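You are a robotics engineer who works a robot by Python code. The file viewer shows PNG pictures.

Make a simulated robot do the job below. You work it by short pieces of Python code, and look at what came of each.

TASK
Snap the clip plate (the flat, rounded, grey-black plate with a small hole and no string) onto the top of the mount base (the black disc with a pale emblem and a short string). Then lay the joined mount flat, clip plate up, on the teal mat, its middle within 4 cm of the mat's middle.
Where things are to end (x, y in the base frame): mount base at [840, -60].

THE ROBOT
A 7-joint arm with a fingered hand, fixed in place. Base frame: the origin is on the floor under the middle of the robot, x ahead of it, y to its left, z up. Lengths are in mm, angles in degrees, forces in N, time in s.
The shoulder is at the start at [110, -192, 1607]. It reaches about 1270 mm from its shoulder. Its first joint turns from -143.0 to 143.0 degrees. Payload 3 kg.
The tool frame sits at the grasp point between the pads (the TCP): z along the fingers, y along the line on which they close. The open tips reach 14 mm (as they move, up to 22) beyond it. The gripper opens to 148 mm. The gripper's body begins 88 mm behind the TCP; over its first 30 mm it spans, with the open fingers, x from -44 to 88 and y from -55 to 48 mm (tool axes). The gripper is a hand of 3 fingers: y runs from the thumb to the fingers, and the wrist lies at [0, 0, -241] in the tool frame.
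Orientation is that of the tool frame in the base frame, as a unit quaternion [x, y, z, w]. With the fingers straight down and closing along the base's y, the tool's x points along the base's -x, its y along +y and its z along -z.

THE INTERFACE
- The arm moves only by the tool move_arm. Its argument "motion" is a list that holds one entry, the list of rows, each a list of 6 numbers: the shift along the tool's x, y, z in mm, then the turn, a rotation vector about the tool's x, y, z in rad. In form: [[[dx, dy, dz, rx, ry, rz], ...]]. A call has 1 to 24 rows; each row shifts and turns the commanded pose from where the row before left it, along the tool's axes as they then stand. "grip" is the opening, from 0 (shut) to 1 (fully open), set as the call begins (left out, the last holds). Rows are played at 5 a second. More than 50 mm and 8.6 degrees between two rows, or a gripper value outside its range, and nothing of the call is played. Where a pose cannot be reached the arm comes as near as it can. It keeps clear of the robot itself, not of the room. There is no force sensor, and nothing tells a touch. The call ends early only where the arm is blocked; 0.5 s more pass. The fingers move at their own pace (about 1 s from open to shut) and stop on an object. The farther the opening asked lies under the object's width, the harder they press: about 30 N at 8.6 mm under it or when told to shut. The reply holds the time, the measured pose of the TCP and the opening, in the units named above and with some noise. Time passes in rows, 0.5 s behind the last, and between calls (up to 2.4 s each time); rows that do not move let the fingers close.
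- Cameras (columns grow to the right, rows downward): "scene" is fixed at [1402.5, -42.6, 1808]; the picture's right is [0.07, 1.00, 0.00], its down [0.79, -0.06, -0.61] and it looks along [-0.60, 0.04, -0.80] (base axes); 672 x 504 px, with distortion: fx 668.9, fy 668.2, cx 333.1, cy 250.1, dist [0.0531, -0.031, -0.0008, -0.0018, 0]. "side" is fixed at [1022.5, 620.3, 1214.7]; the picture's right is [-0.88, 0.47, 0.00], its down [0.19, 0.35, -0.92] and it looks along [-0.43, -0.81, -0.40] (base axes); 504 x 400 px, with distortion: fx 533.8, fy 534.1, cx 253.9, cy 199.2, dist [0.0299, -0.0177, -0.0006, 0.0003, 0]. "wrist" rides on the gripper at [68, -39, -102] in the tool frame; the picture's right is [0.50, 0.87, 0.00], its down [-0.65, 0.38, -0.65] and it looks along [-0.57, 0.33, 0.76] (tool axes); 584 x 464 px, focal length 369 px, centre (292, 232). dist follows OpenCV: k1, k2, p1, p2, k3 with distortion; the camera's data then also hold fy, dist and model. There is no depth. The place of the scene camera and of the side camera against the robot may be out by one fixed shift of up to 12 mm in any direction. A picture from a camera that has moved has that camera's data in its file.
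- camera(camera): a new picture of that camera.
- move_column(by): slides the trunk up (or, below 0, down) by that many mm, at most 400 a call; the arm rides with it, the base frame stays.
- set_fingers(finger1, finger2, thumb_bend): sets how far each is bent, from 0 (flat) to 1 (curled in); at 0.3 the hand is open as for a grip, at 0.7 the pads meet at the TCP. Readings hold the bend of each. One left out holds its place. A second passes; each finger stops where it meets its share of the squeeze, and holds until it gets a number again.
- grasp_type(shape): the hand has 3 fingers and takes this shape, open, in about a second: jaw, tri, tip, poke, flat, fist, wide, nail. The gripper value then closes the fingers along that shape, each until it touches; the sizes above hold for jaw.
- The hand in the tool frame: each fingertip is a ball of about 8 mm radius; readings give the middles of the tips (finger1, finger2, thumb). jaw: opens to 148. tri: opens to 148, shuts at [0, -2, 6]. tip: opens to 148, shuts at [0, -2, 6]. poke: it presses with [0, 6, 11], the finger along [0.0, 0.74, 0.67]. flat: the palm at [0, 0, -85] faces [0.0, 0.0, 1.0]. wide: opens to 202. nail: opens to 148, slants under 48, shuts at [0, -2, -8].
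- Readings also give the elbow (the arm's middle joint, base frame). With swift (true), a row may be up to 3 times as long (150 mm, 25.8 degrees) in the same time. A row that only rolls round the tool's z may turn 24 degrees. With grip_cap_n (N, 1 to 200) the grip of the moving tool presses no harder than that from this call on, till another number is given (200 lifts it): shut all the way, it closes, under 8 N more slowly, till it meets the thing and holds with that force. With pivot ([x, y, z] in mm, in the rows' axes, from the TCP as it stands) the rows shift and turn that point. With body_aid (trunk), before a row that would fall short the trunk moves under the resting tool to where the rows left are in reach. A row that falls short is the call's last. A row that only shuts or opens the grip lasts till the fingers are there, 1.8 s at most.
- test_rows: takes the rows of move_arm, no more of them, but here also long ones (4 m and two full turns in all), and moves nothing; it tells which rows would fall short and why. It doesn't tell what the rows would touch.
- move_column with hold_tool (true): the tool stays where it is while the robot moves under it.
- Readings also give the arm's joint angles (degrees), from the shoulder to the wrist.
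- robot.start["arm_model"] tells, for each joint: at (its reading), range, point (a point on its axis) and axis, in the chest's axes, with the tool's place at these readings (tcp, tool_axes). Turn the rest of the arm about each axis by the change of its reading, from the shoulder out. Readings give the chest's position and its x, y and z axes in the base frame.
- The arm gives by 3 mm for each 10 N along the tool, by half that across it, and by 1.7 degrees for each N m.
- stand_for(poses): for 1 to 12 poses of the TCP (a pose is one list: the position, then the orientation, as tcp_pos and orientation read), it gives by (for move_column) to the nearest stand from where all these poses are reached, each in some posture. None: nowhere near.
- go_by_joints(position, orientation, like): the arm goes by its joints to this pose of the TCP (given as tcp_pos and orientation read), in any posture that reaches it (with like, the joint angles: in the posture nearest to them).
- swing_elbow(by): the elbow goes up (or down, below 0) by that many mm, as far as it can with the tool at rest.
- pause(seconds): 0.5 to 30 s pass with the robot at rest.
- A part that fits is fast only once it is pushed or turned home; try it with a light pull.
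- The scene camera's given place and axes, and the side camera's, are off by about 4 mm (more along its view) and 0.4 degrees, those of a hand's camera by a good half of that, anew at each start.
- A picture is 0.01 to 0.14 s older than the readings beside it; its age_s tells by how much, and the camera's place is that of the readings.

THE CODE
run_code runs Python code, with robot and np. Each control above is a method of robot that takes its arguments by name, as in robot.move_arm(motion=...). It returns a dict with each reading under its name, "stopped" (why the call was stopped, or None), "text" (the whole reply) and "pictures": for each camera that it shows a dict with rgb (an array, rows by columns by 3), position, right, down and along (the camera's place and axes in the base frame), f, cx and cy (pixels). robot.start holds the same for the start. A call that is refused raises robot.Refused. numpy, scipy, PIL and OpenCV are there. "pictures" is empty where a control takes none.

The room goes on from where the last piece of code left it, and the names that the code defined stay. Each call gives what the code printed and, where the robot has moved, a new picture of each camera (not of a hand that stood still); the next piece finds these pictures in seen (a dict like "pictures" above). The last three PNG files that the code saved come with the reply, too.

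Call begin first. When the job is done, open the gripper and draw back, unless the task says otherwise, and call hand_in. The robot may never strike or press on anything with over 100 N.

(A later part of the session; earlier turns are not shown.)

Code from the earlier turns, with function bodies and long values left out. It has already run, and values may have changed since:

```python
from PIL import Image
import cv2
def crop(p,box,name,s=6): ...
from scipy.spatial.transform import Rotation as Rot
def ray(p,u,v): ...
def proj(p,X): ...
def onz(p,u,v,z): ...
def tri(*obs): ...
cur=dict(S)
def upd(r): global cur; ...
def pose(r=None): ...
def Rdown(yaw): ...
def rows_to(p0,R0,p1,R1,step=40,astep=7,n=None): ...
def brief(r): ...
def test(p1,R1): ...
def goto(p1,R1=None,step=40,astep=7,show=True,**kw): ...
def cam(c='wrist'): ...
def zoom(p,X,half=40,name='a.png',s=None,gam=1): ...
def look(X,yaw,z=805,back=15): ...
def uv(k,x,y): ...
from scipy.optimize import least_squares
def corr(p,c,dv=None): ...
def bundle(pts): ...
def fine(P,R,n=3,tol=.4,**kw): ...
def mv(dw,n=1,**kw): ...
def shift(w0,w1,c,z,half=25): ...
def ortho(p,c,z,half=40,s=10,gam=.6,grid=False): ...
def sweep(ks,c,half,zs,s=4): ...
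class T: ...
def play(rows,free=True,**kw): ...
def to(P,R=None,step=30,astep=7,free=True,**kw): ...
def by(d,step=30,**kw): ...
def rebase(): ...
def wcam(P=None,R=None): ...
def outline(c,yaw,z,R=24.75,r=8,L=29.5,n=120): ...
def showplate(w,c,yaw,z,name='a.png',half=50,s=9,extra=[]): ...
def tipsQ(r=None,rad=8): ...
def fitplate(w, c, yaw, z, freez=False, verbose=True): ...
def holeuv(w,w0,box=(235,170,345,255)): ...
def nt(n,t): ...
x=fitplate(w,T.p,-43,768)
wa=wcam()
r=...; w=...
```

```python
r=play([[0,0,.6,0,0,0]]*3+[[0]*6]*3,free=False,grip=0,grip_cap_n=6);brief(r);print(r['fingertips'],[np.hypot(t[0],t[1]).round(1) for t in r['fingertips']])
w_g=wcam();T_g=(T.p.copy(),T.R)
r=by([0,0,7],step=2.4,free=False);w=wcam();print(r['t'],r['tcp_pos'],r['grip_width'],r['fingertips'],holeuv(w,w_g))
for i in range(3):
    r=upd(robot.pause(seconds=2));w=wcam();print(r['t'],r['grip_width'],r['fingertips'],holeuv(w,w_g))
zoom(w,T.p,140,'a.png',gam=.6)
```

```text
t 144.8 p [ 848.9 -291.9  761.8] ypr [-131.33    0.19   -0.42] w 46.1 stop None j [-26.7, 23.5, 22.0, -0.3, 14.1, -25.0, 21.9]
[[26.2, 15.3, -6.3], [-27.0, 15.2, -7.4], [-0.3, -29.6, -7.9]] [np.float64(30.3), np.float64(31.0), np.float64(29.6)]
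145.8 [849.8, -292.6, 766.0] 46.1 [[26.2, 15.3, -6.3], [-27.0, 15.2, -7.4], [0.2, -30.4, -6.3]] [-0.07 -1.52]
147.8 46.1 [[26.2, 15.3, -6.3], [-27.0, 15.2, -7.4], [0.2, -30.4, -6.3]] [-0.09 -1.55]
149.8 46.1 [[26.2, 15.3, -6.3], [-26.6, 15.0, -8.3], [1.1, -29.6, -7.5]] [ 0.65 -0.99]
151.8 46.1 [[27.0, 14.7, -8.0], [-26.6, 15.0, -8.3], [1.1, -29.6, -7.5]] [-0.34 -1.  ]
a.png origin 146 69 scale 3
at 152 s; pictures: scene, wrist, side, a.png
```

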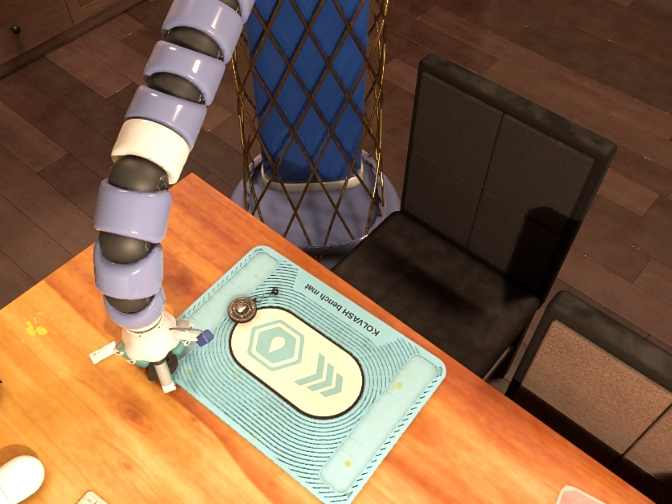

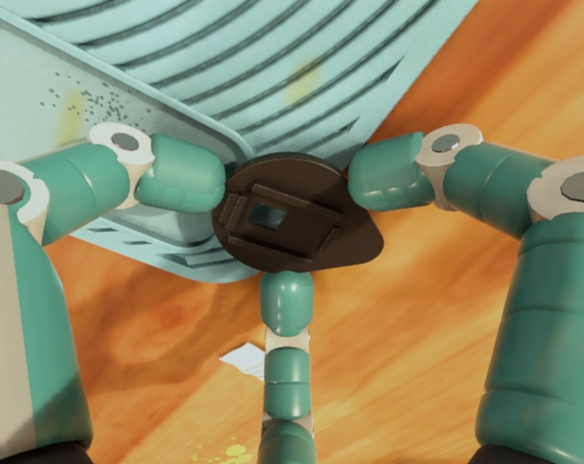

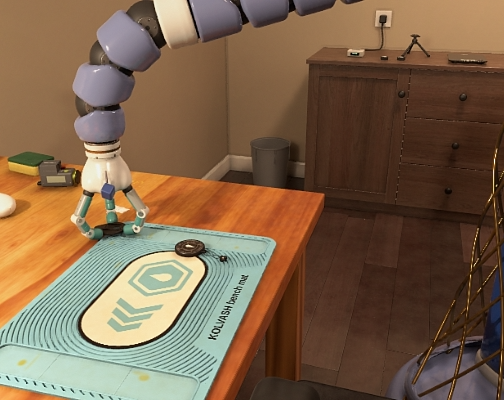

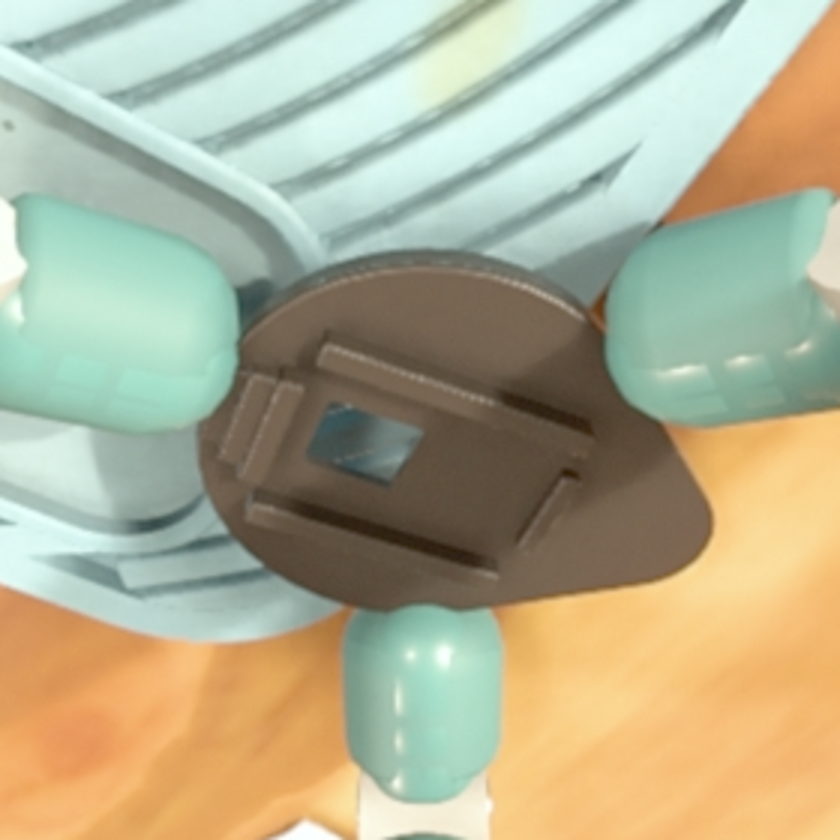

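```python
r=by([0,0,8],step=4)
print(test([810,-215,776],Rdown(-50)))
r=to([820,-235,776],Rdown(-90),step=8,astep=5);w=wcam();print(r['grip_width'],holeuv(w,w_g))
assert r['grip_width']>44
r=to([800,-215,778],Rdown(-30),step=8,astep=5);w=wcam();print(r['grip_width'],holeuv(w,w_g))
assert r['grip_width']>44
r=to([790,-200,786],Rdown(33),step=8,astep=5);w=wcam();print(r['grip_width'],holeuv(w,w_g));brief(r)
```

```text
every row is in reach
fingertips at the last pose, as now bent (base frame): [[804.0, -185.0, 782.0], [839.0, -226.0, 783.0], [787.0, -234.0, 782.0]]
46.1 [-1.76 -1.27]
Traceback (most recent call last):
  File "code41", line 6, in <module>
    r=to([800,-215,778],Rdown(-30),step=8,astep=5);w=wcam();print(r['grip_width'],holeuv(w,w_g))
                                                                                  ~~~~~~^^^^^^^
  File "code33", line 5, in holeuv
    _,M=cv2.findTransformECC(a,b,np.eye(2,3,dtype=np.float32),cv2.MOTION_TRANSLATION);return M[:,2]
        ~~~~~~~~~~~~~~~~~~~~^^^^^^^^^^^^^^^^^^^^^^^^^^^^^^^^^^^^^^^^^^^^^^^^^^^^^^^^^
cv2.error: OpenCV(4.12.0) /io/opencv/modules/video/src/ecc.cpp:589: error: (-7:Iterations do not converge) The algorithm stopped before its convergence. The correlation is going to be minimized. Images may be uncorrelated or non-overlapped in function 'findTransformECC'
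at 158 s; pictures: scene, wrist, side
```

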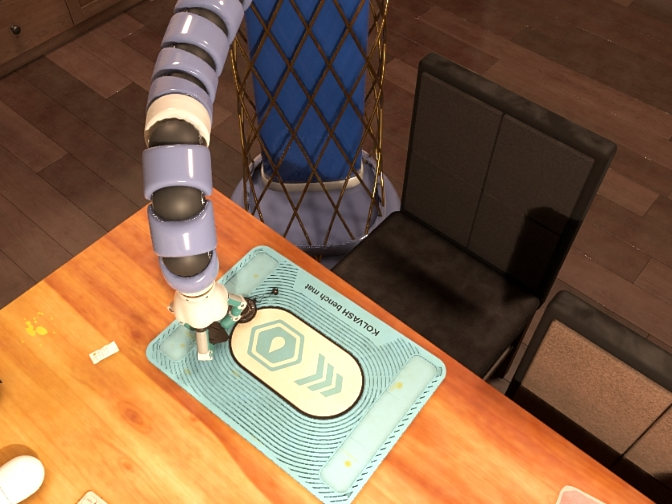

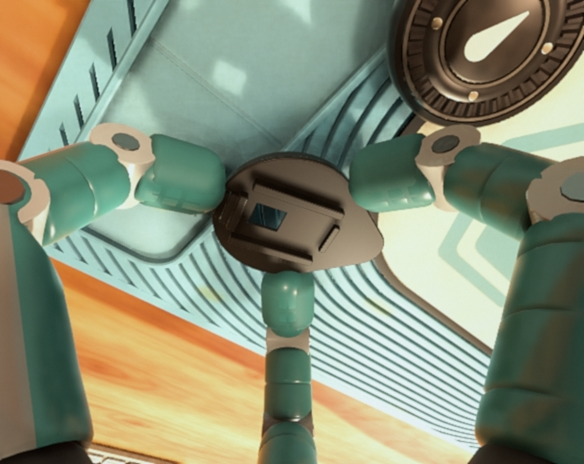

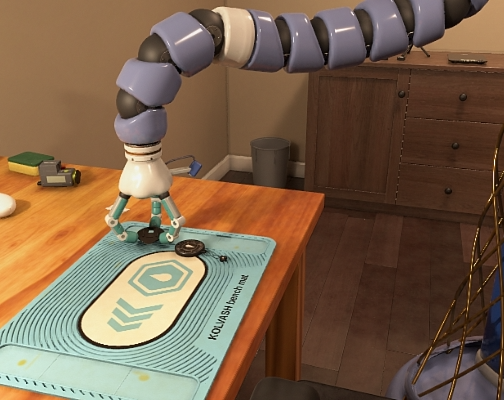

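```python
r=to([800,-205,790],step=6)
r=to([785,-160,790],Rdown(33),step=8,astep=5);brief(r)
assert r['grip_width']>44
r=to([766,-127,792],step=8);brief(r)
w=wcam();w_h=w
Image.fromarray(ortho(w,[749,-161],772.7,40,11,grid=True)).save('a.png')
zpl=T.p[2]+768-761.3
x=fitplate(w,T.p,129.5,zpl);x2=fitplate(w,T.p,129.5,zpl,True)
showplate(w,x[:2],x[2],zpl,'b.png')
```

```text
t 162.2 p [ 784.5 -160.7  791. ] ypr [33.13  0.14 -0.08] w 0.0 stop None j [-30.0, 11.7, 23.3, 16.8, 38.5, -36.1, -110.5]
Traceback (most recent call last):
  File "code42", line 4, in <module>
    assert r['grip_width']>44
           ^^^^^^^^^^^^^^^^^^
AssertionError
at 162 s; pictures: scene, wrist, side
```

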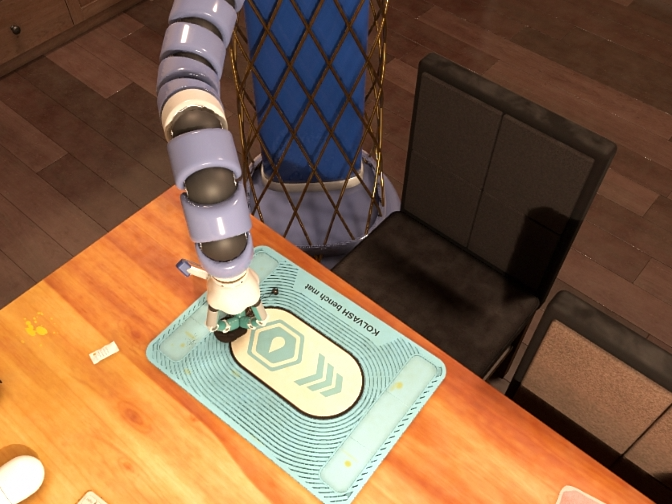

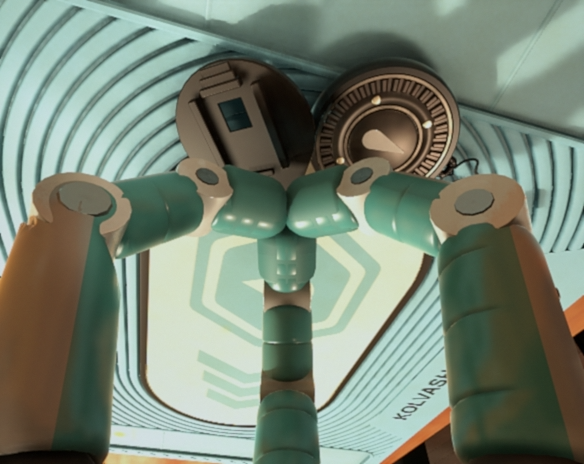

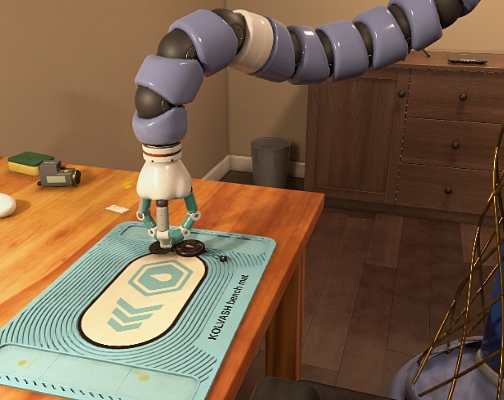

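```python
r=to([785,-165,812],step=11)
r=play([[0]*6]*3,grip=.9,grip_cap_n=30)
rebase()
w=wcam();w3=w
Image.fromarray(ortho(w,[775,-170],768,65,7.5,grid=True)).save('a.png')
r=to([765,-180,812],Rdown(-50),astep=8)
w=wcam();w4=w
Image.fromarray(ortho(w,[775,-170],768,65,7.5,grid=True)).save('b.png')
```

```text
rebase [-0.08 -0.    0.03  0.02  0.06 -0.  ] sd [0.53 0.8  0.78 0.12 0.12 0.17] 31
at 167 s; pictures: scene, wrist, side, a.png, b.png
```

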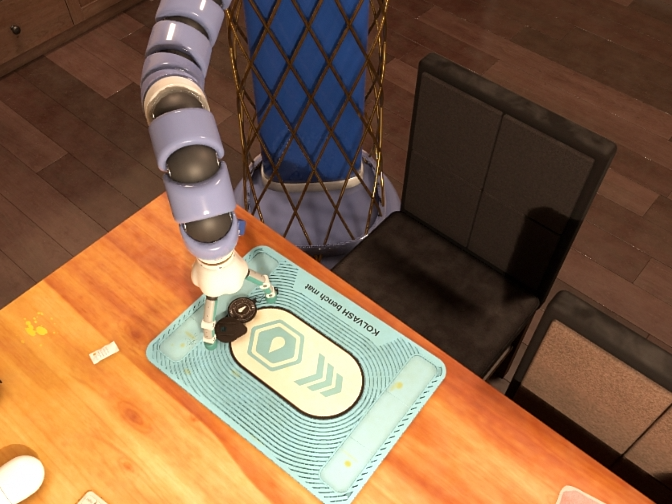

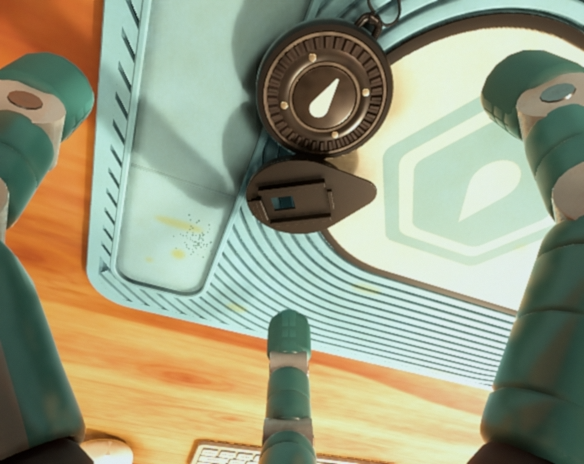

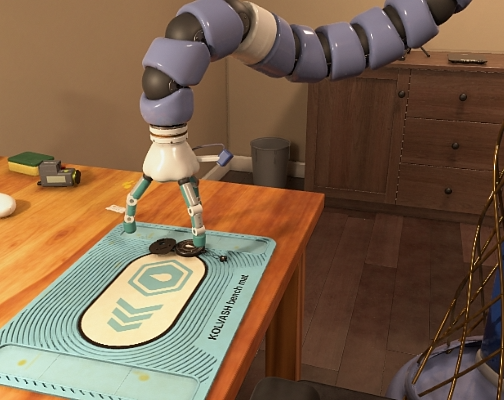

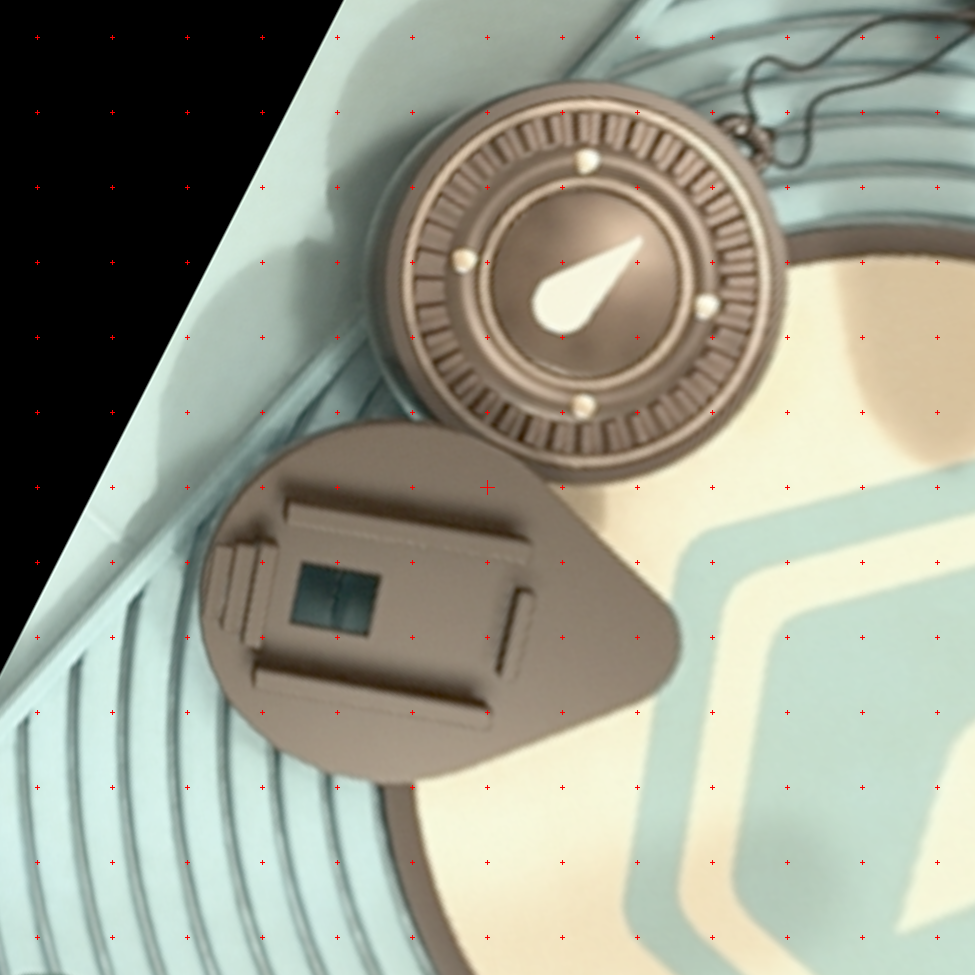

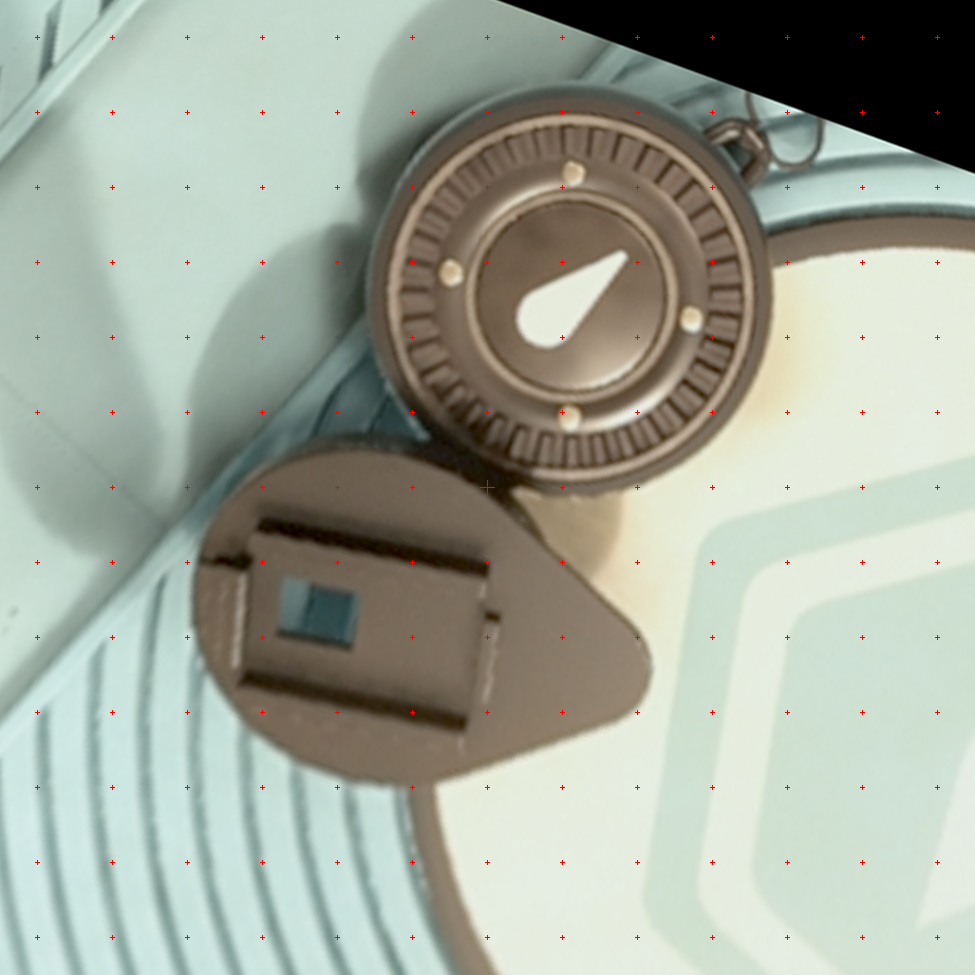

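```python
r=to([800,-172,812],Rdown(-150),astep=8);brief(r)
w5=wcam()
Image.fromarray(ortho(w5,[775,-170],772,65,7.5,grid=True)).save('a.png')
from scipy.ndimage import map_coordinates as mc
def plateR(x):  # x: cx,cy,cz,yaw,tiltx,tilty
    return Rot.from_rotvec(np.radians([x[4],x[5],0]))*Rot.from_euler('z',x[3],degrees=True)
Q0=outline([0,0],0,0,n=180);Tn=np.roll(Q0,-1,0)-np.roll(Q0,1,0);N0=np.stack([Tn[:,1],-Tn[:,0]],1);N0/=np.linalg.norm(N0,axis=1)[:,None]
Q0=np.c_[Q0,np.zeros(180)];N0=np.c_[N0,np.zeros(180)]
def fit6(ws,x,prior=(0,0,0,0,0,0),rngs=(5,3,1.5,1)):
    x=np.array(x,float);x0=x.copy()
    for rng in rngs:
        R=plateR(x);Q=R.apply(Q0)+x[:3];N=R.apply(N0);ss=np.arange(-rng,rng+.01,.1);obs=[]
        for w in ws:
            g=cv2.GaussianBlur(w['rgb'][...,1].astype(np.float32),(0,0),.7);idx=[];D=[]
            for i in range(180):
                v=w['position']-Q[i];v/=np.linalg.norm(v)
                if N[i]@v>.05:continue
                U=proj(w,Q[i]+ss[:,None]*N[i]);pr=mc(g,[U[:,1],U[:,0]],order=1);d=np.gradient(pr);k=np.argmax(d)
                if 0<k<len(ss)-1 and d[k]>4 and pr[-1]-pr[0]>50 and pr[0]<125:idx.append(i);D.append(ray(w,*U[k])[1])
            if idx:obs.append((w['position'],np.array(D),idx))
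        def res(y):
            R=plateR(y);out=[np.array(prior)*(y-x0)]
            for o,D,idx in obs:
                ol=R.inv().apply(o-y[:3]);Dl=R.inv().apply(D);W=ol-Dl*(ol[2]/Dl[:,2:3])
                out.append(((W-Q0[idx])*N0[idx]).sum(1))
            return np.concatenate(out)
        s=least_squares(res,x,loss='soft_l1',f_scale=.3);x=s.x
    print('plate6',x,[len(o[2]) for o in obs],'rms',np.std(s.fun).round(2));return x
def overlay(w,x,name,half=130,s=4):
    U=proj(w,plateR(x).apply(Q0)+x[:3]);u0,v0,s=zoom(w,x[:3],half,name,s,gam=.6)
    im=np.array(Image.open(name));cv2.polylines(im,[np.round((U+.5-[u0,v0])*s).astype(np.int32)],True,(255,255,0),1);Image.fromarray(im).save(name)
xp=fit6([w3,w4,w5],[788,-183,772,82,5,9])
overlay(w5,xp,'b.png',110);overlay(w3,xp,'c.png',110)
```

```text
t 170.5 p [ 799.8 -171.7  813.6] ypr [-149.62    0.17   -0.19] w 129.7 stop None j [-43.7, 12.7, 31.0, 12.0, 45.6, -34.0, 66.2]
plate6 [ 790.7  -184.04  772.81   81.71    3.35   12.14] [76, 91, 72] rms 0.4
b.png origin 173 73 scale 4
c.png origin 142 11 scale 4
at 171 s; pictures: scene, wrist, side, a.png, b.png, c.png
```

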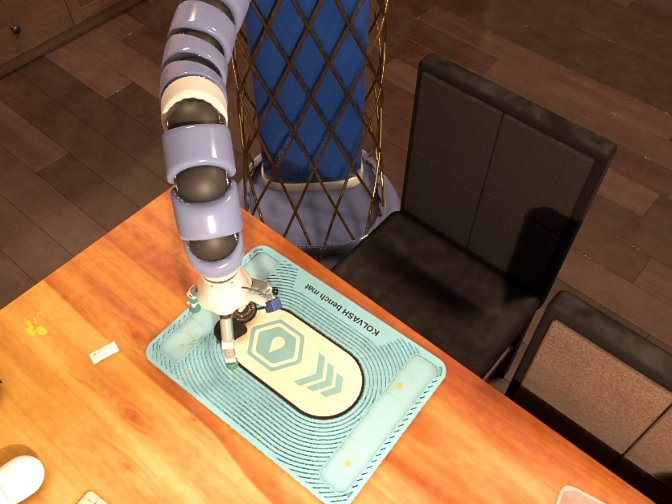

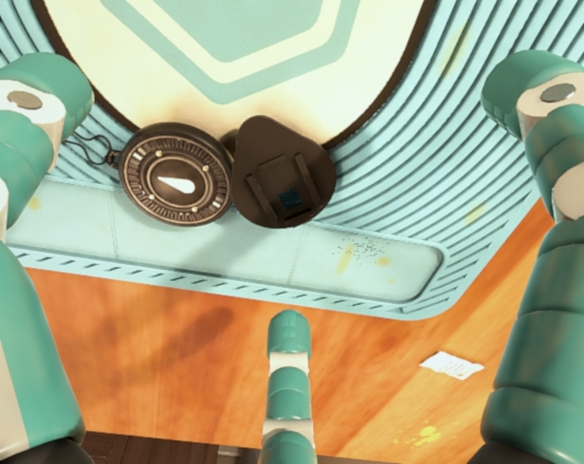

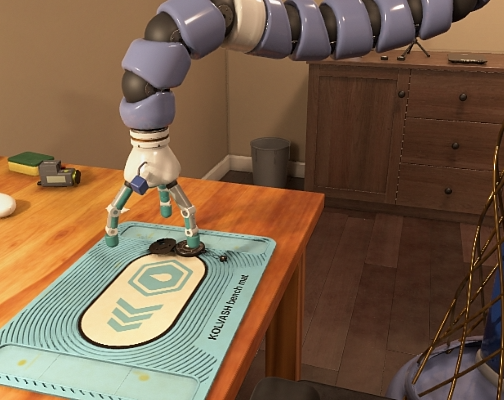

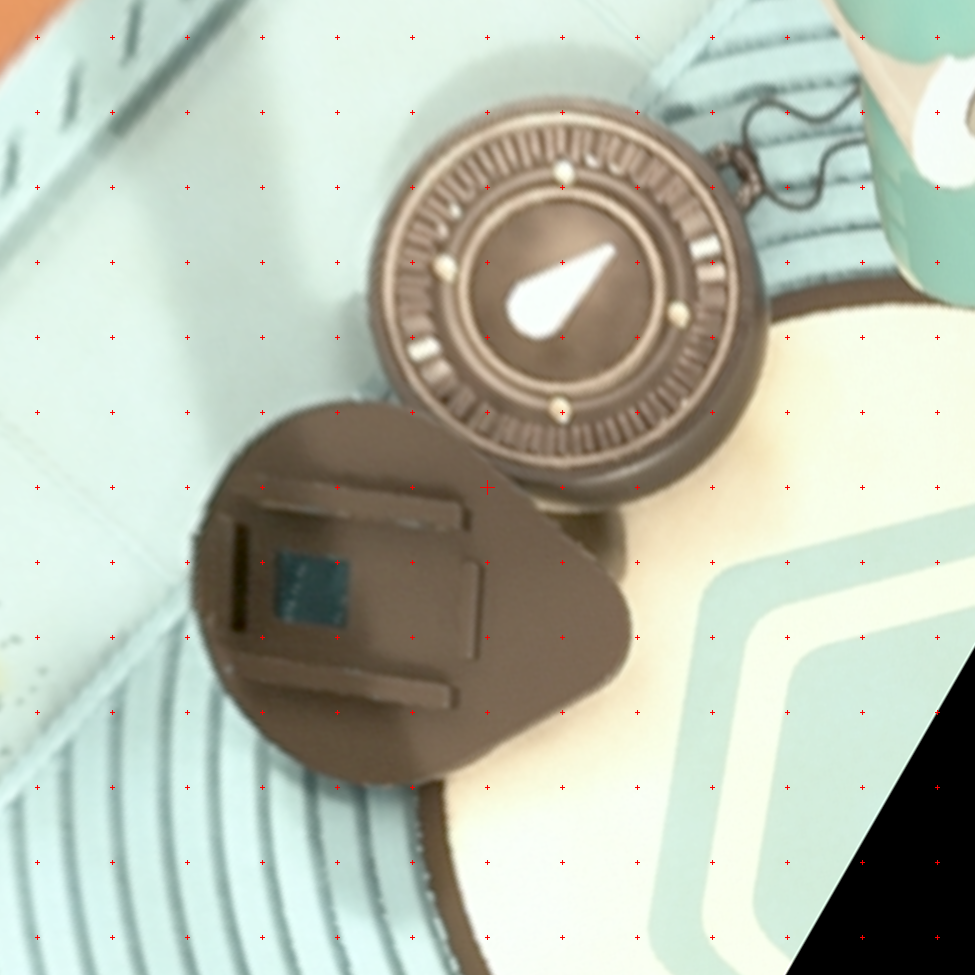

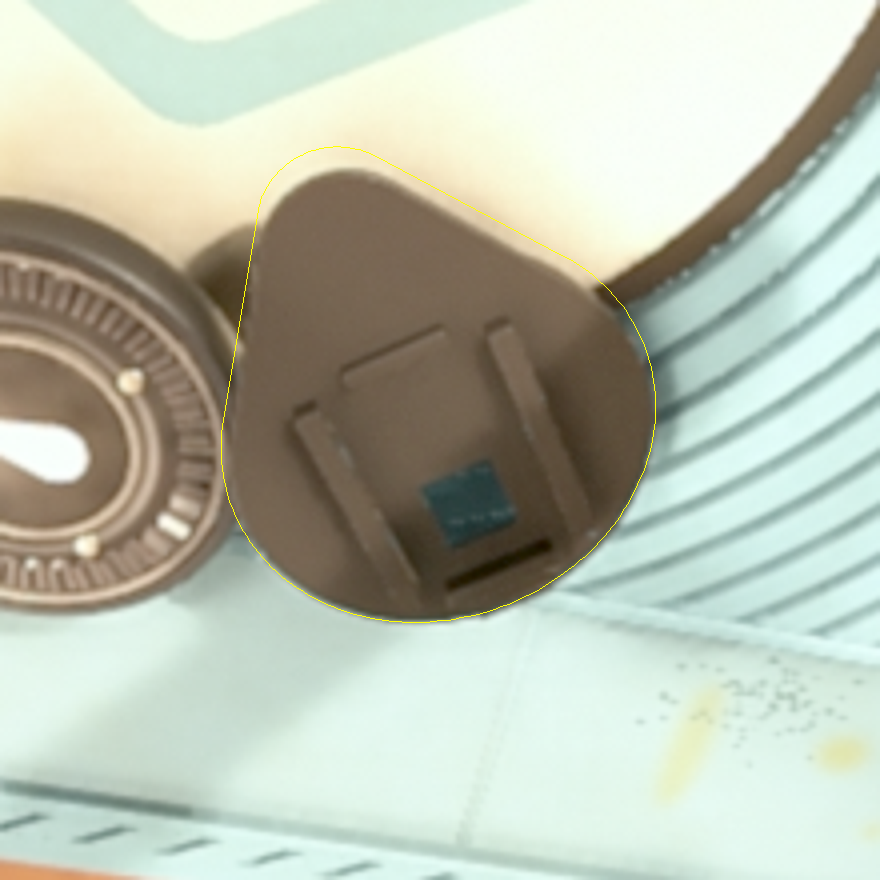

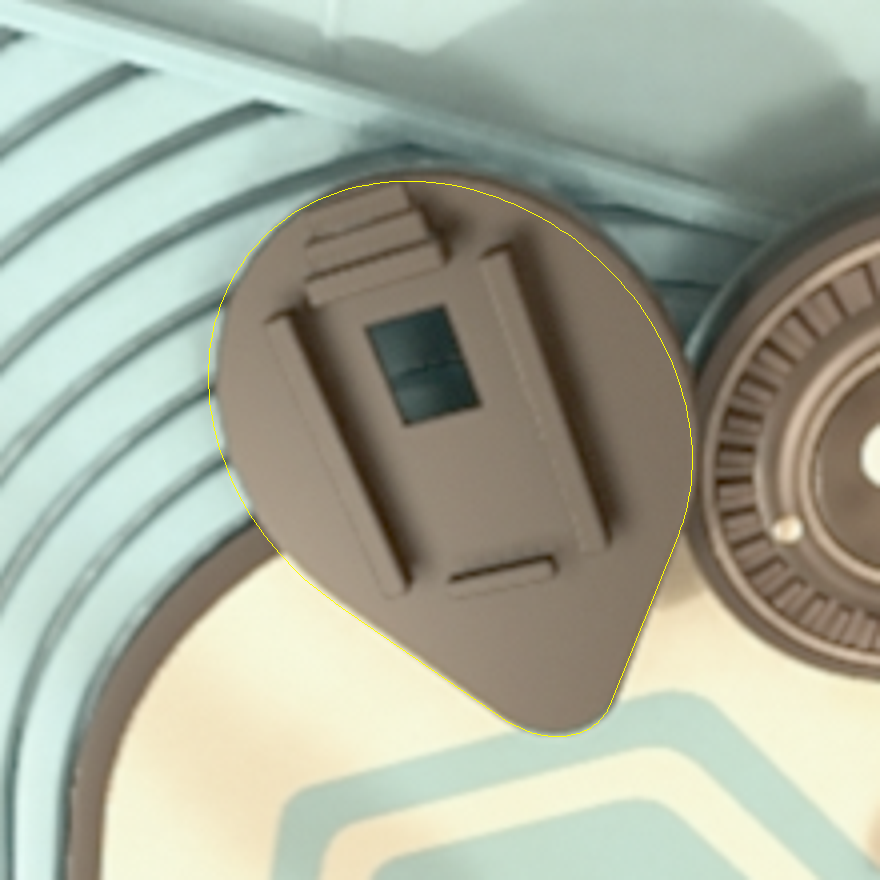

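```python
def z_(o,x,y):return o[0]+x/o[2]-.5,o[1]+y/o[2]-.5
def o_(w,c,z,half,s,x,y):return tuple(proj(w,[c[0]-half+y/s,c[1]-half+x/s,z])[0])
o3=(142,11,4);o5=(173,73,4)
for n,a,b,c in[('back base side',(446,306),(451,548),(281,577)),('front base side',(483,406),(421,483),(359,590)),('front far',(406,425),(493,461),(354,648)),('back far',(366,326),(518,524),(276,636)),('tip',(572,735),(333,171),(652,672))]:
    print(n,tri((w3,*z_(o3,*a)),(w5,*z_(o5,*b)),(w4,*o_(w4,[775,-170],768,65,7.5,*c))))
for n,a,c,b in[('B',(588,160),(573,173),(564,172)),('C',(708,305),(692,319),(679,313)),('D',(583,405),(569,417),(560,409)),('A',(464,260),(451,273),(444,266))]:
    print(n,tri((w3,*o_(w3,[775,-170],768,65,7.5,*a)),(w4,*o_(w4,[775,-170],768,65,7.5,*c)),(w5,*o_(w5,[775,-170],772,65,7.5,*b))))
```

```text
back base side (array([ 783.73, -196.21,  773.4 ]), [0.35, 0.71, 0.4])
front base side (array([ 785.48, -186.27,  773.41]), [0.38, 0.84, 0.5])
front far (array([ 793.73, -187.7 ,  772.51]), [0.49, 1.4, 1.02])
back far (array([ 792.  , -197.57,  772.28]), [0.44, 0.93, 0.69])
tip (array([ 796.36, -148.88,  773.82]), [1.5, 2.4, 1.06])
B (array([ 732.2 , -159.02,  771.9 ]), [0.51, 0.63, 1.04])
C (array([ 751.05, -143.59,  772.07]), [0.57, 0.63, 1.1])
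D (array([ 763.93, -159.55,  771.84]), [0.43, 0.64, 0.99])
A (array([ 745.1 , -174.94,  772.03]), [0.35, 0.71, 0.92])
at 171 s; pictures: none, as the robot has not moved
```

```python
BC=np.array([748.1,-159.3]);PC=np.array([790.2,-184.3])
u=(BC-PC)/np.linalg.norm(BC-PC);ang=np.degrees(np.arctan2(-u[1],-u[0]));print(u,ang,np.linalg.norm(BC-PC))
r=to([805,-193,815],Rdown(ang-90),astep=8);brief(r)
r=upd(robot.grasp_type(shape='tri'))
r=upd(robot.set_fingers(finger1=.63,finger2=.63,thumb_bend=.15));print(r['fingertips'],r['bend'])
```

```text
[-0.86  0.51] -30.702866869739633 48.96335364331166
t 171.9 p [ 805.4 -193.   815.9] ypr [-120.67    0.16   -0.04] w 129.7 stop None j [-35.9, 13.2, 28.1, 13.7, 41.9, -35.3, 36.6]
[[19.4, 11.2, 5.9], [-19.3, 10.5, 6.1], [0.2, -101.9, -5.1]] [0.62, 0.63, 0.3]
at 174 s; pictures: scene, wrist, side
```

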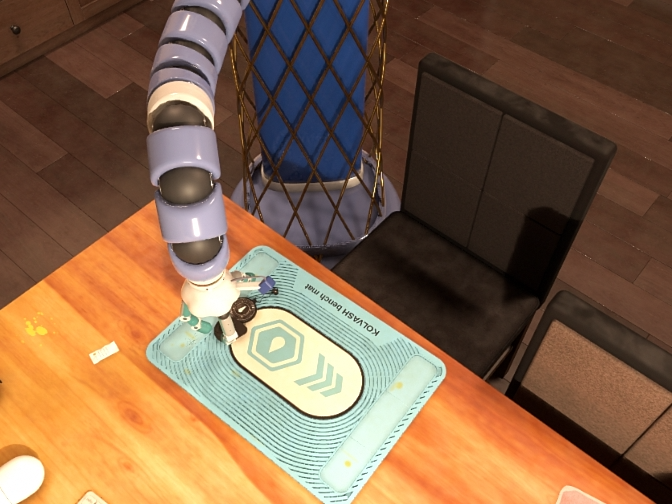

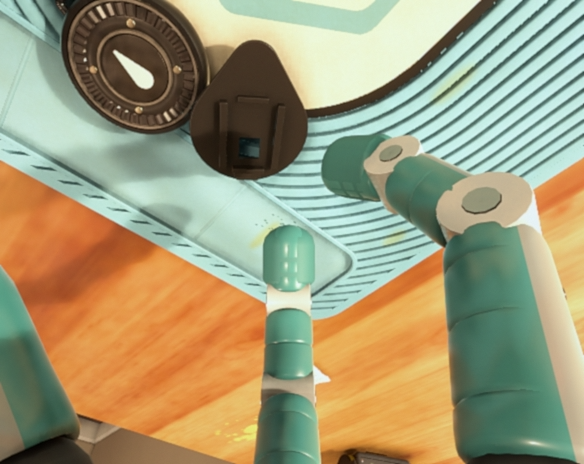

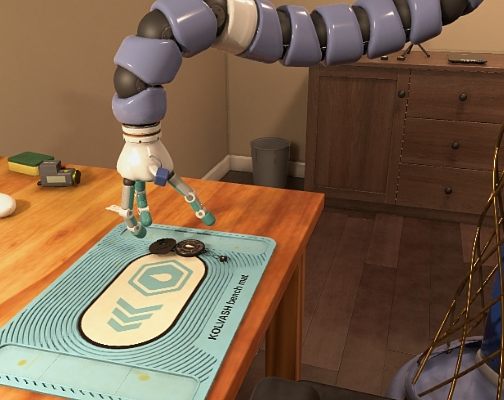

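```python
def pushto(d,z=779.8,step=2,lat=0):
    P=BC-u*(d+13.3)+lat*np.array([-u[1],u[0]])
    r=to([*P,z],step=step,free=False);brief(r);print(r['fingertips']);return r
pushto(56,795,10);pushto(56,779.8,4)
w=wcam();a=ortho(w,[772,-172],773,60,4.5,grid=True)
pushto(39)
w=wcam();b=ortho(w,[772,-172],773,60,4.5,grid=True)
Image.fromarray(np.hstack([a,b])).save('a.png')
```

```text
t 175.5 p [ 806.9 -193.7  796.6] ypr [-120.67    0.11   -0.2 ] w 101.5 stop None j [-35.9, 13.4, 27.5, 13.1, 40.2, -34.7, 35.4]
[[19.4, 11.2, 5.9], [-17.1, 10.5, 6.1], [-0.2, -104.2, -6.1]]
t 176.8 p [ 808.3 -194.4  781.7] ypr [-120.67    0.16   -0.04] w 101.5 stop None j [-36.0, 13.5, 26.9, 12.5, 39.0, -33.9, 34.6]
[[19.4, 11.2, 5.9], [-17.1, 10.5, 6.1], [-0.2, -104.2, -6.1]]
t 179.1 p [ 793.2 -186.   780.3] ypr [-120.67    0.16   -0.04] w 101.2 stop None j [-35.3, 12.1, 27.2, 14.2, 42.5, -34.6, 38.6]
[[18.0, 10.2, 4.9], [-18.0, 10.2, 5.9], [-0.2, -104.2, -6.1]]
at 179 s; pictures: scene, wrist, side, a.png
```

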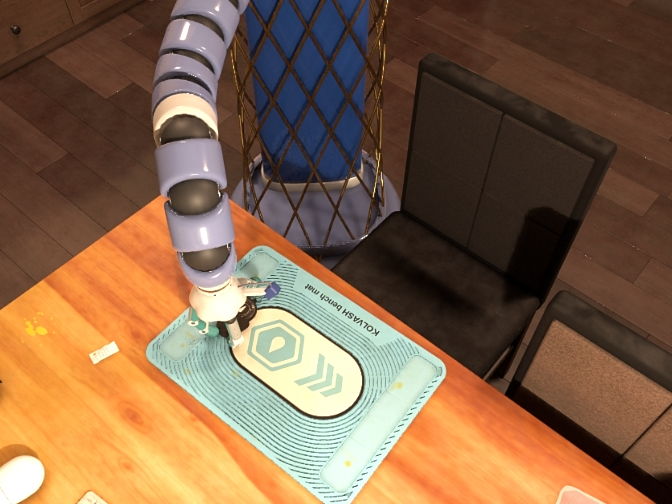

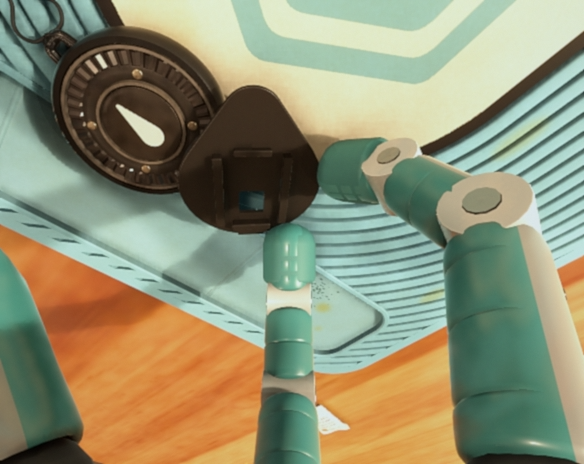

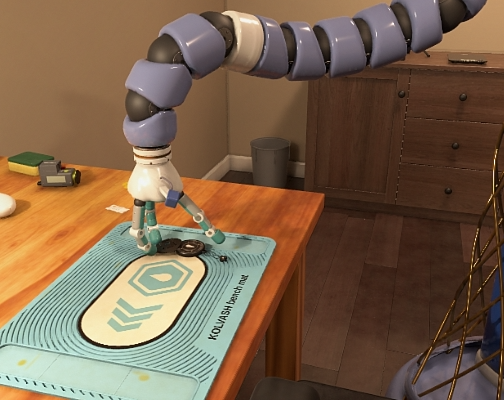

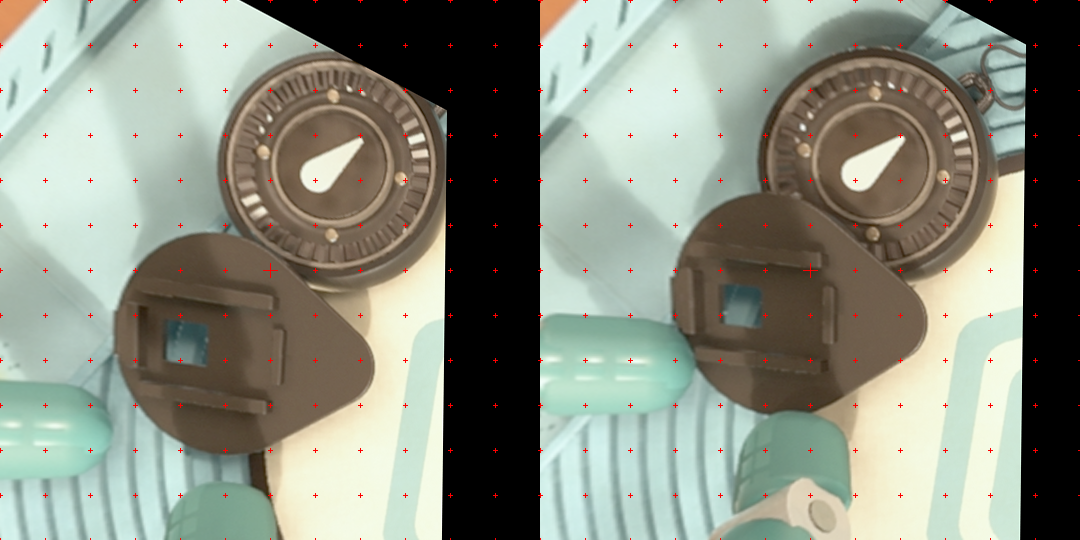

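```python
pushto(29)
w=wcam();a=ortho(w,[765,-167],774,55,5,grid=True)
pushto(20)
w=wcam();b=ortho(w,[765,-167],774,55,5,grid=True)
Image.fromarray(np.hstack([a,b])).save('a.png')
crop(cam('side'),(130,215,230,275),'b.png',9)
```

```text
t 180.8 p [ 784.3 -180.1  780.4] ypr [-120.67    0.16   -0.04] w 101.5 stop None j [-34.7, 11.5, 27.3, 15.2, 44.2, -35.0, 40.9]
[[17.5, 11.2, 5.9], [-17.5, 9.6, 4.4], [-0.2, -104.2, -6.1]]
t 182.3 p [ 776.3 -176.9  781. ] ypr [-120.67    0.16   -0.04] w 101.5 stop None j [-34.1, 10.9, 27.3, 16.0, 45.5, -35.3, 42.9]
[[17.5, 11.2, 5.9], [-19.0, 10.6, 6.3], [-0.2, -104.2, -6.1]]
at 182 s; pictures: scene, wrist, side, a.png, b.png
```

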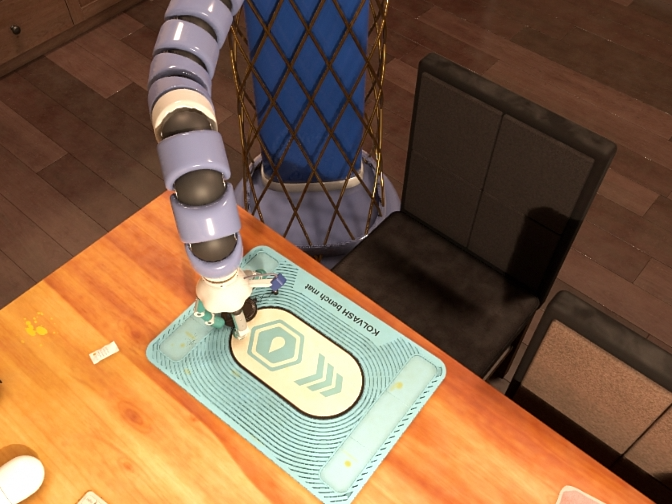

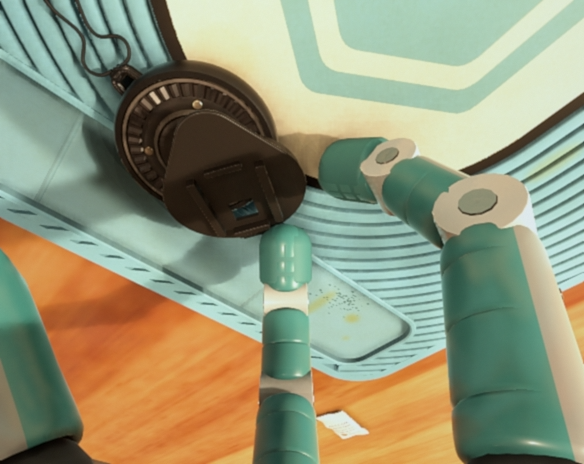

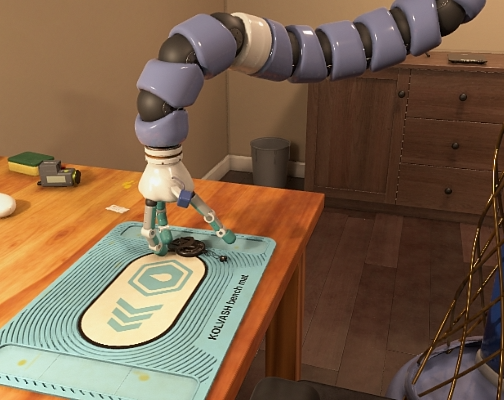

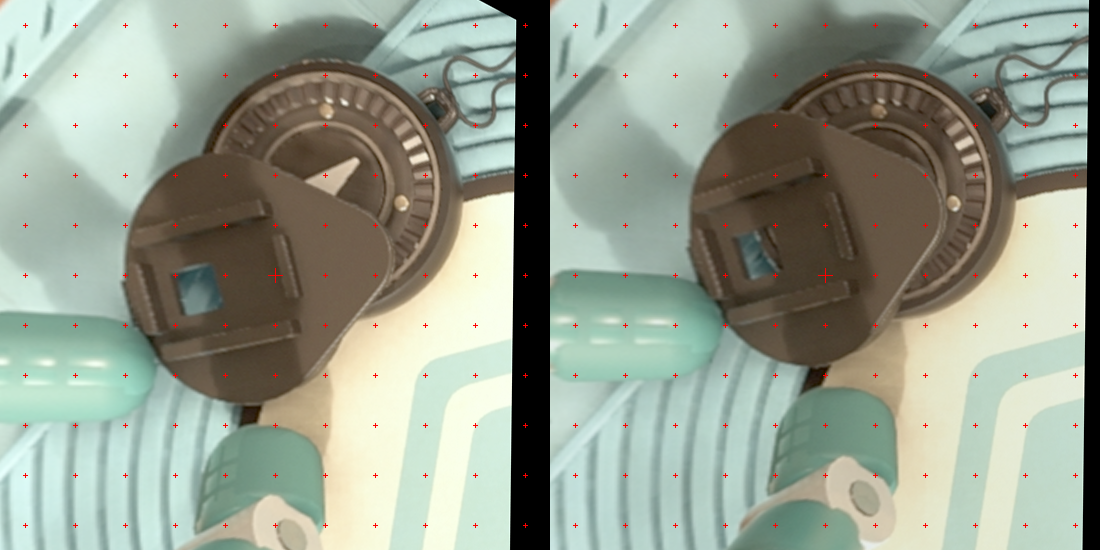

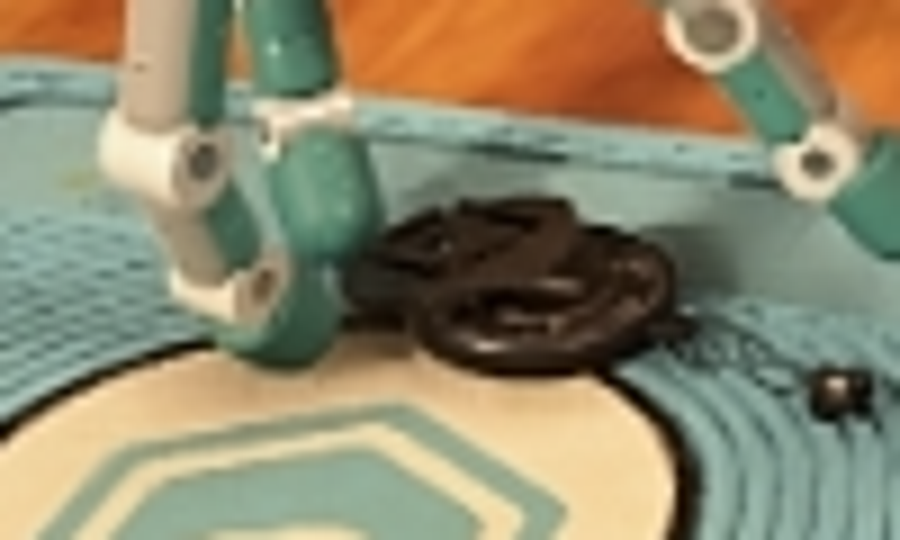

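```python
w=wcam()
zoom(w,[757,-167,776],110,'a.png',4,gam=.45)
```

```text
a.png origin 118 71 scale 4
at 182 s; pictures: a.png
```

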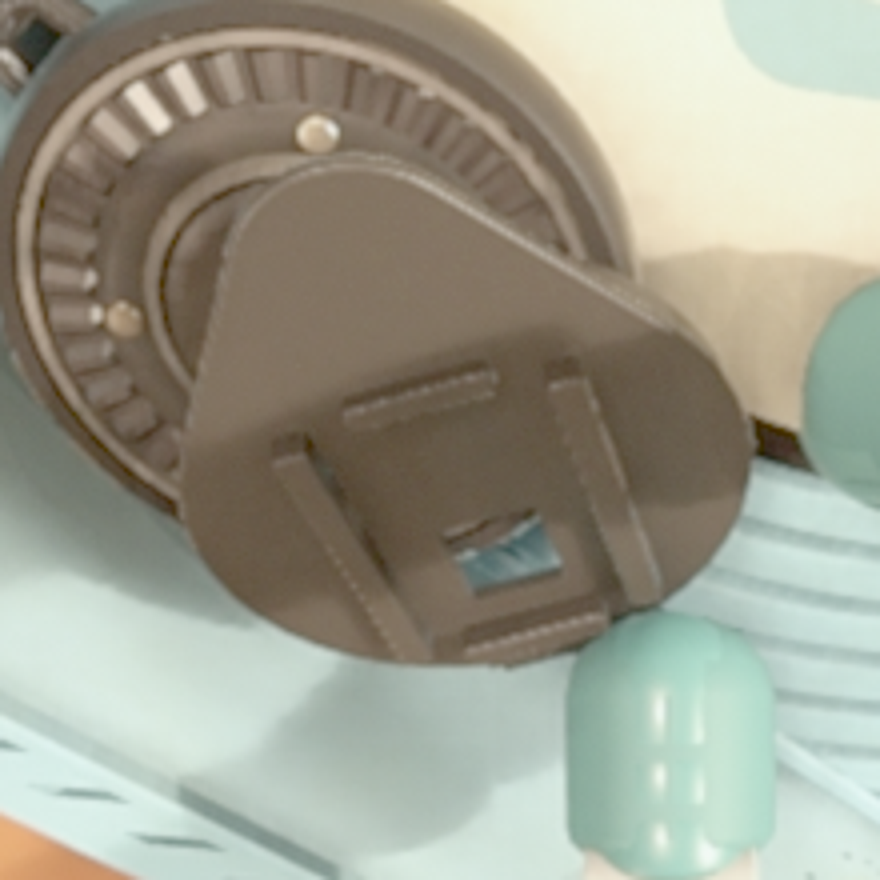

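```python
Qd=outline([0,0],0,0,n=1440)
from matplotlib.path import Path as MPath
def sdist(P):
    A=Qd;B=np.roll(Qd,-1,0);out=[]
    for p in P:
        t=np.clip(((p-A)*(B-A)).sum(1)/((B-A)**2).sum(1),0,1);C=A+t[:,None]*(B-A);d=np.linalg.norm(C-p,axis=1);i=d.argmin()
        e=B[i]-A[i];out.append(np.sign(e[1]*(p-A[i])[0]-e[0]*(p-A[i])[1])*d[i])
    return np.array(out)
def fitpts(w,o,pts,x0,hole=None,prior=(0,)*6):
    D=np.array([ray(w,*z_(o,*p))[1] for p in pts]);x0=np.array(x0,float)
    H=None if hole is None else np.array([ray(w,*z_(o,*p))[1] for p in hole])
    HQ=np.array([[-2.5,4.3],[-2.5,-4.3],[-12.8,-4.3],[-12.8,4.3]])
    def loc(y,D):
        R=plateR(y);ol=R.inv().apply(w['position']-y[:3]);Dl=R.inv().apply(D);return (ol-Dl*(ol[2]/Dl[:,2:3]))[:,:2]
    def res(y):
        r=[sdist(loc(y,D)),np.array(prior)*(y-x0)]
        if H is not None:r.append(.7*(loc(y,H)-HQ).ravel())
        return np.concatenate(r)
    s=least_squares(res,x0);print(s.x,'rms',np.std(s.fun).round(2),'tilt',np.hypot(*s.x[4:]).round(1),'updir',np.degrees(np.arctan2(s.x[4],-s.x[5])).round());return s.x
xp=fitpts(w,(118,71,4),[(181,470),(190,545),(230,603),(300,645),(400,664),(700,575),(742,510),(752,450),(735,385),(680,328),(580,272),(500,226),(420,180),(350,163),(290,177),(245,215),(222,275),(200,375)],[758,-172,776,104,12,12],[(443,530),(535,508),(566,572),(470,595)])
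print(onz(w,*z_((118,71,4),318,133),772),onz(w,*z_((118,71,4),122,318),772))
print([T.p+T.R.apply(t) for t in cur['fingertips']])
```

```text
Traceback (most recent call last):
  File "code50", line 3, in <module>
    from matplotlib.path import Path as MPath
ModuleNotFoundError: No module named 'matplotlib'
at 182 s; pictures: none, as the robot has not moved
```

```python
def sdist(P):
    A=Qd;B=np.roll(Qd,-1,0);out=[]
    for p in P:
        t=np.clip(((p-A)*(B-A)).sum(1)/((B-A)**2).sum(1),0,1);C=A+t[:,None]*(B-A);d=np.linalg.norm(C-p,axis=1);i=d.argmin()
        e=B[i]-A[i];out.append(np.sign(e[1]*(p-A[i])[0]-e[0]*(p-A[i])[1])*d[i])
    return np.array(out)
def fitpts(w,o,pts,x0,hole=None,prior=(0,)*6):
    D=np.array([ray(w,*z_(o,*p))[1] for p in pts]);x0=np.array(x0,float)
    H=None if hole is None else np.array([ray(w,*z_(o,*p))[1] for p in hole])
    HQ=np.array([[-2.5,4.3],[-2.5,-4.3],[-12.8,-4.3],[-12.8,4.3]])
    def loc(y,D):
        R=plateR(y);ol=R.inv().apply(w['position']-y[:3]);Dl=R.inv().apply(D);return (ol-Dl*(ol[2]/Dl[:,2:3]))[:,:2]
    def res(y):
        r=[sdist(loc(y,D)),np.array(prior)*(y-x0)]
        if H is not None:r.append(.7*(loc(y,H)-HQ).ravel())
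        return np.concatenate(r)
    s=least_squares(res,x0);print(s.x,'rms',np.std(s.fun).round(2),'tilt',np.hypot(*s.x[4:]).round(1),'updir',np.degrees(np.arctan2(s.x[4],-s.x[5])).round());return s.x
xp=fitpts(w,(118,71,4),[(181,470),(190,545),(230,603),(300,645),(400,664),(700,575),(742,510),(752,450),(735,385),(680,328),(580,272),(500,226),(420,180),(350,163),(290,177),(245,215),(222,275),(200,375)],[758,-172,776,104,12,12],[(443,530),(535,508),(566,572),(470,595)])
print(onz(w,*z_((118,71,4),318,133),772),onz(w,*z_((118,71,4),122,318),772))
print([T.p+T.R.apply(t) for t in cur['fingertips']])
```

```text
[ 759.11 -173.72  775.18  101.83   14.15   10.98] rms 0.19 tilt 17.9 updir 128.0
[ 750.2  -141.92  772.  ] [ 731.29 -157.16  772.  ]
[array([ 795.3 , -166.97,  773.9 ]), array([ 776.15, -198.05,  773.5 ]), array([ 687.04, -123.27,  785.9 ])]
at 182 s; pictures: none, as the robot has not moved
```

```python
BC=np.array([747.6,-158.3]);PC=np.array([759.5,-174.4])
u=(BC-PC)/np.linalg.norm(BC-PC);ang=np.degrees(np.arctan2(-u[1],-u[0]));print(u,ang,np.linalg.norm(BC-PC))
r=by([*(-u*9),0],step=3,free=False)
r=upd(robot.set_fingers(thumb_bend=.08));print(r['fingertips'])
r=to([*(BC-u*(29+13.3)),779.8],Rdown(ang-90),step=5,astep=5,free=False)
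w=wcam();a=ortho(w,[760,-167],775,55,5,grid=True)
pushto(11)
w=wcam();b=ortho(w,[760,-167],775,55,5,grid=True)
Image.fromarray(np.hstack([a,b])).save('a.png')
zoom(w,[752,-163,776],120,'b.png',4,gam=.45)
crop(cam('side'),(140,215,240,275),'c.png',9)
```

```text
[-0.59  0.8 ] -53.530765609948176 20.02048950450511
[[17.5, 11.2, 5.9], [-17.6, 9.6, 5.6], [-0.3, -111.2, -12.0]]
t 188.4 p [ 762.1 -177.9  780.8] ypr [-143.64    0.04   -0.11] w 109.2 stop None j [-33.1, 9.9, 28.1, 17.3, 49.1, -35.6, 68.6]
[[17.5, 11.2, 5.9], [-18.0, 10.7, 5.4], [-0.3, -111.2, -12.0]]
b.png origin 121 59 scale 4
at 189 s; pictures: scene, wrist, side, a.png, b.png, c.png
```

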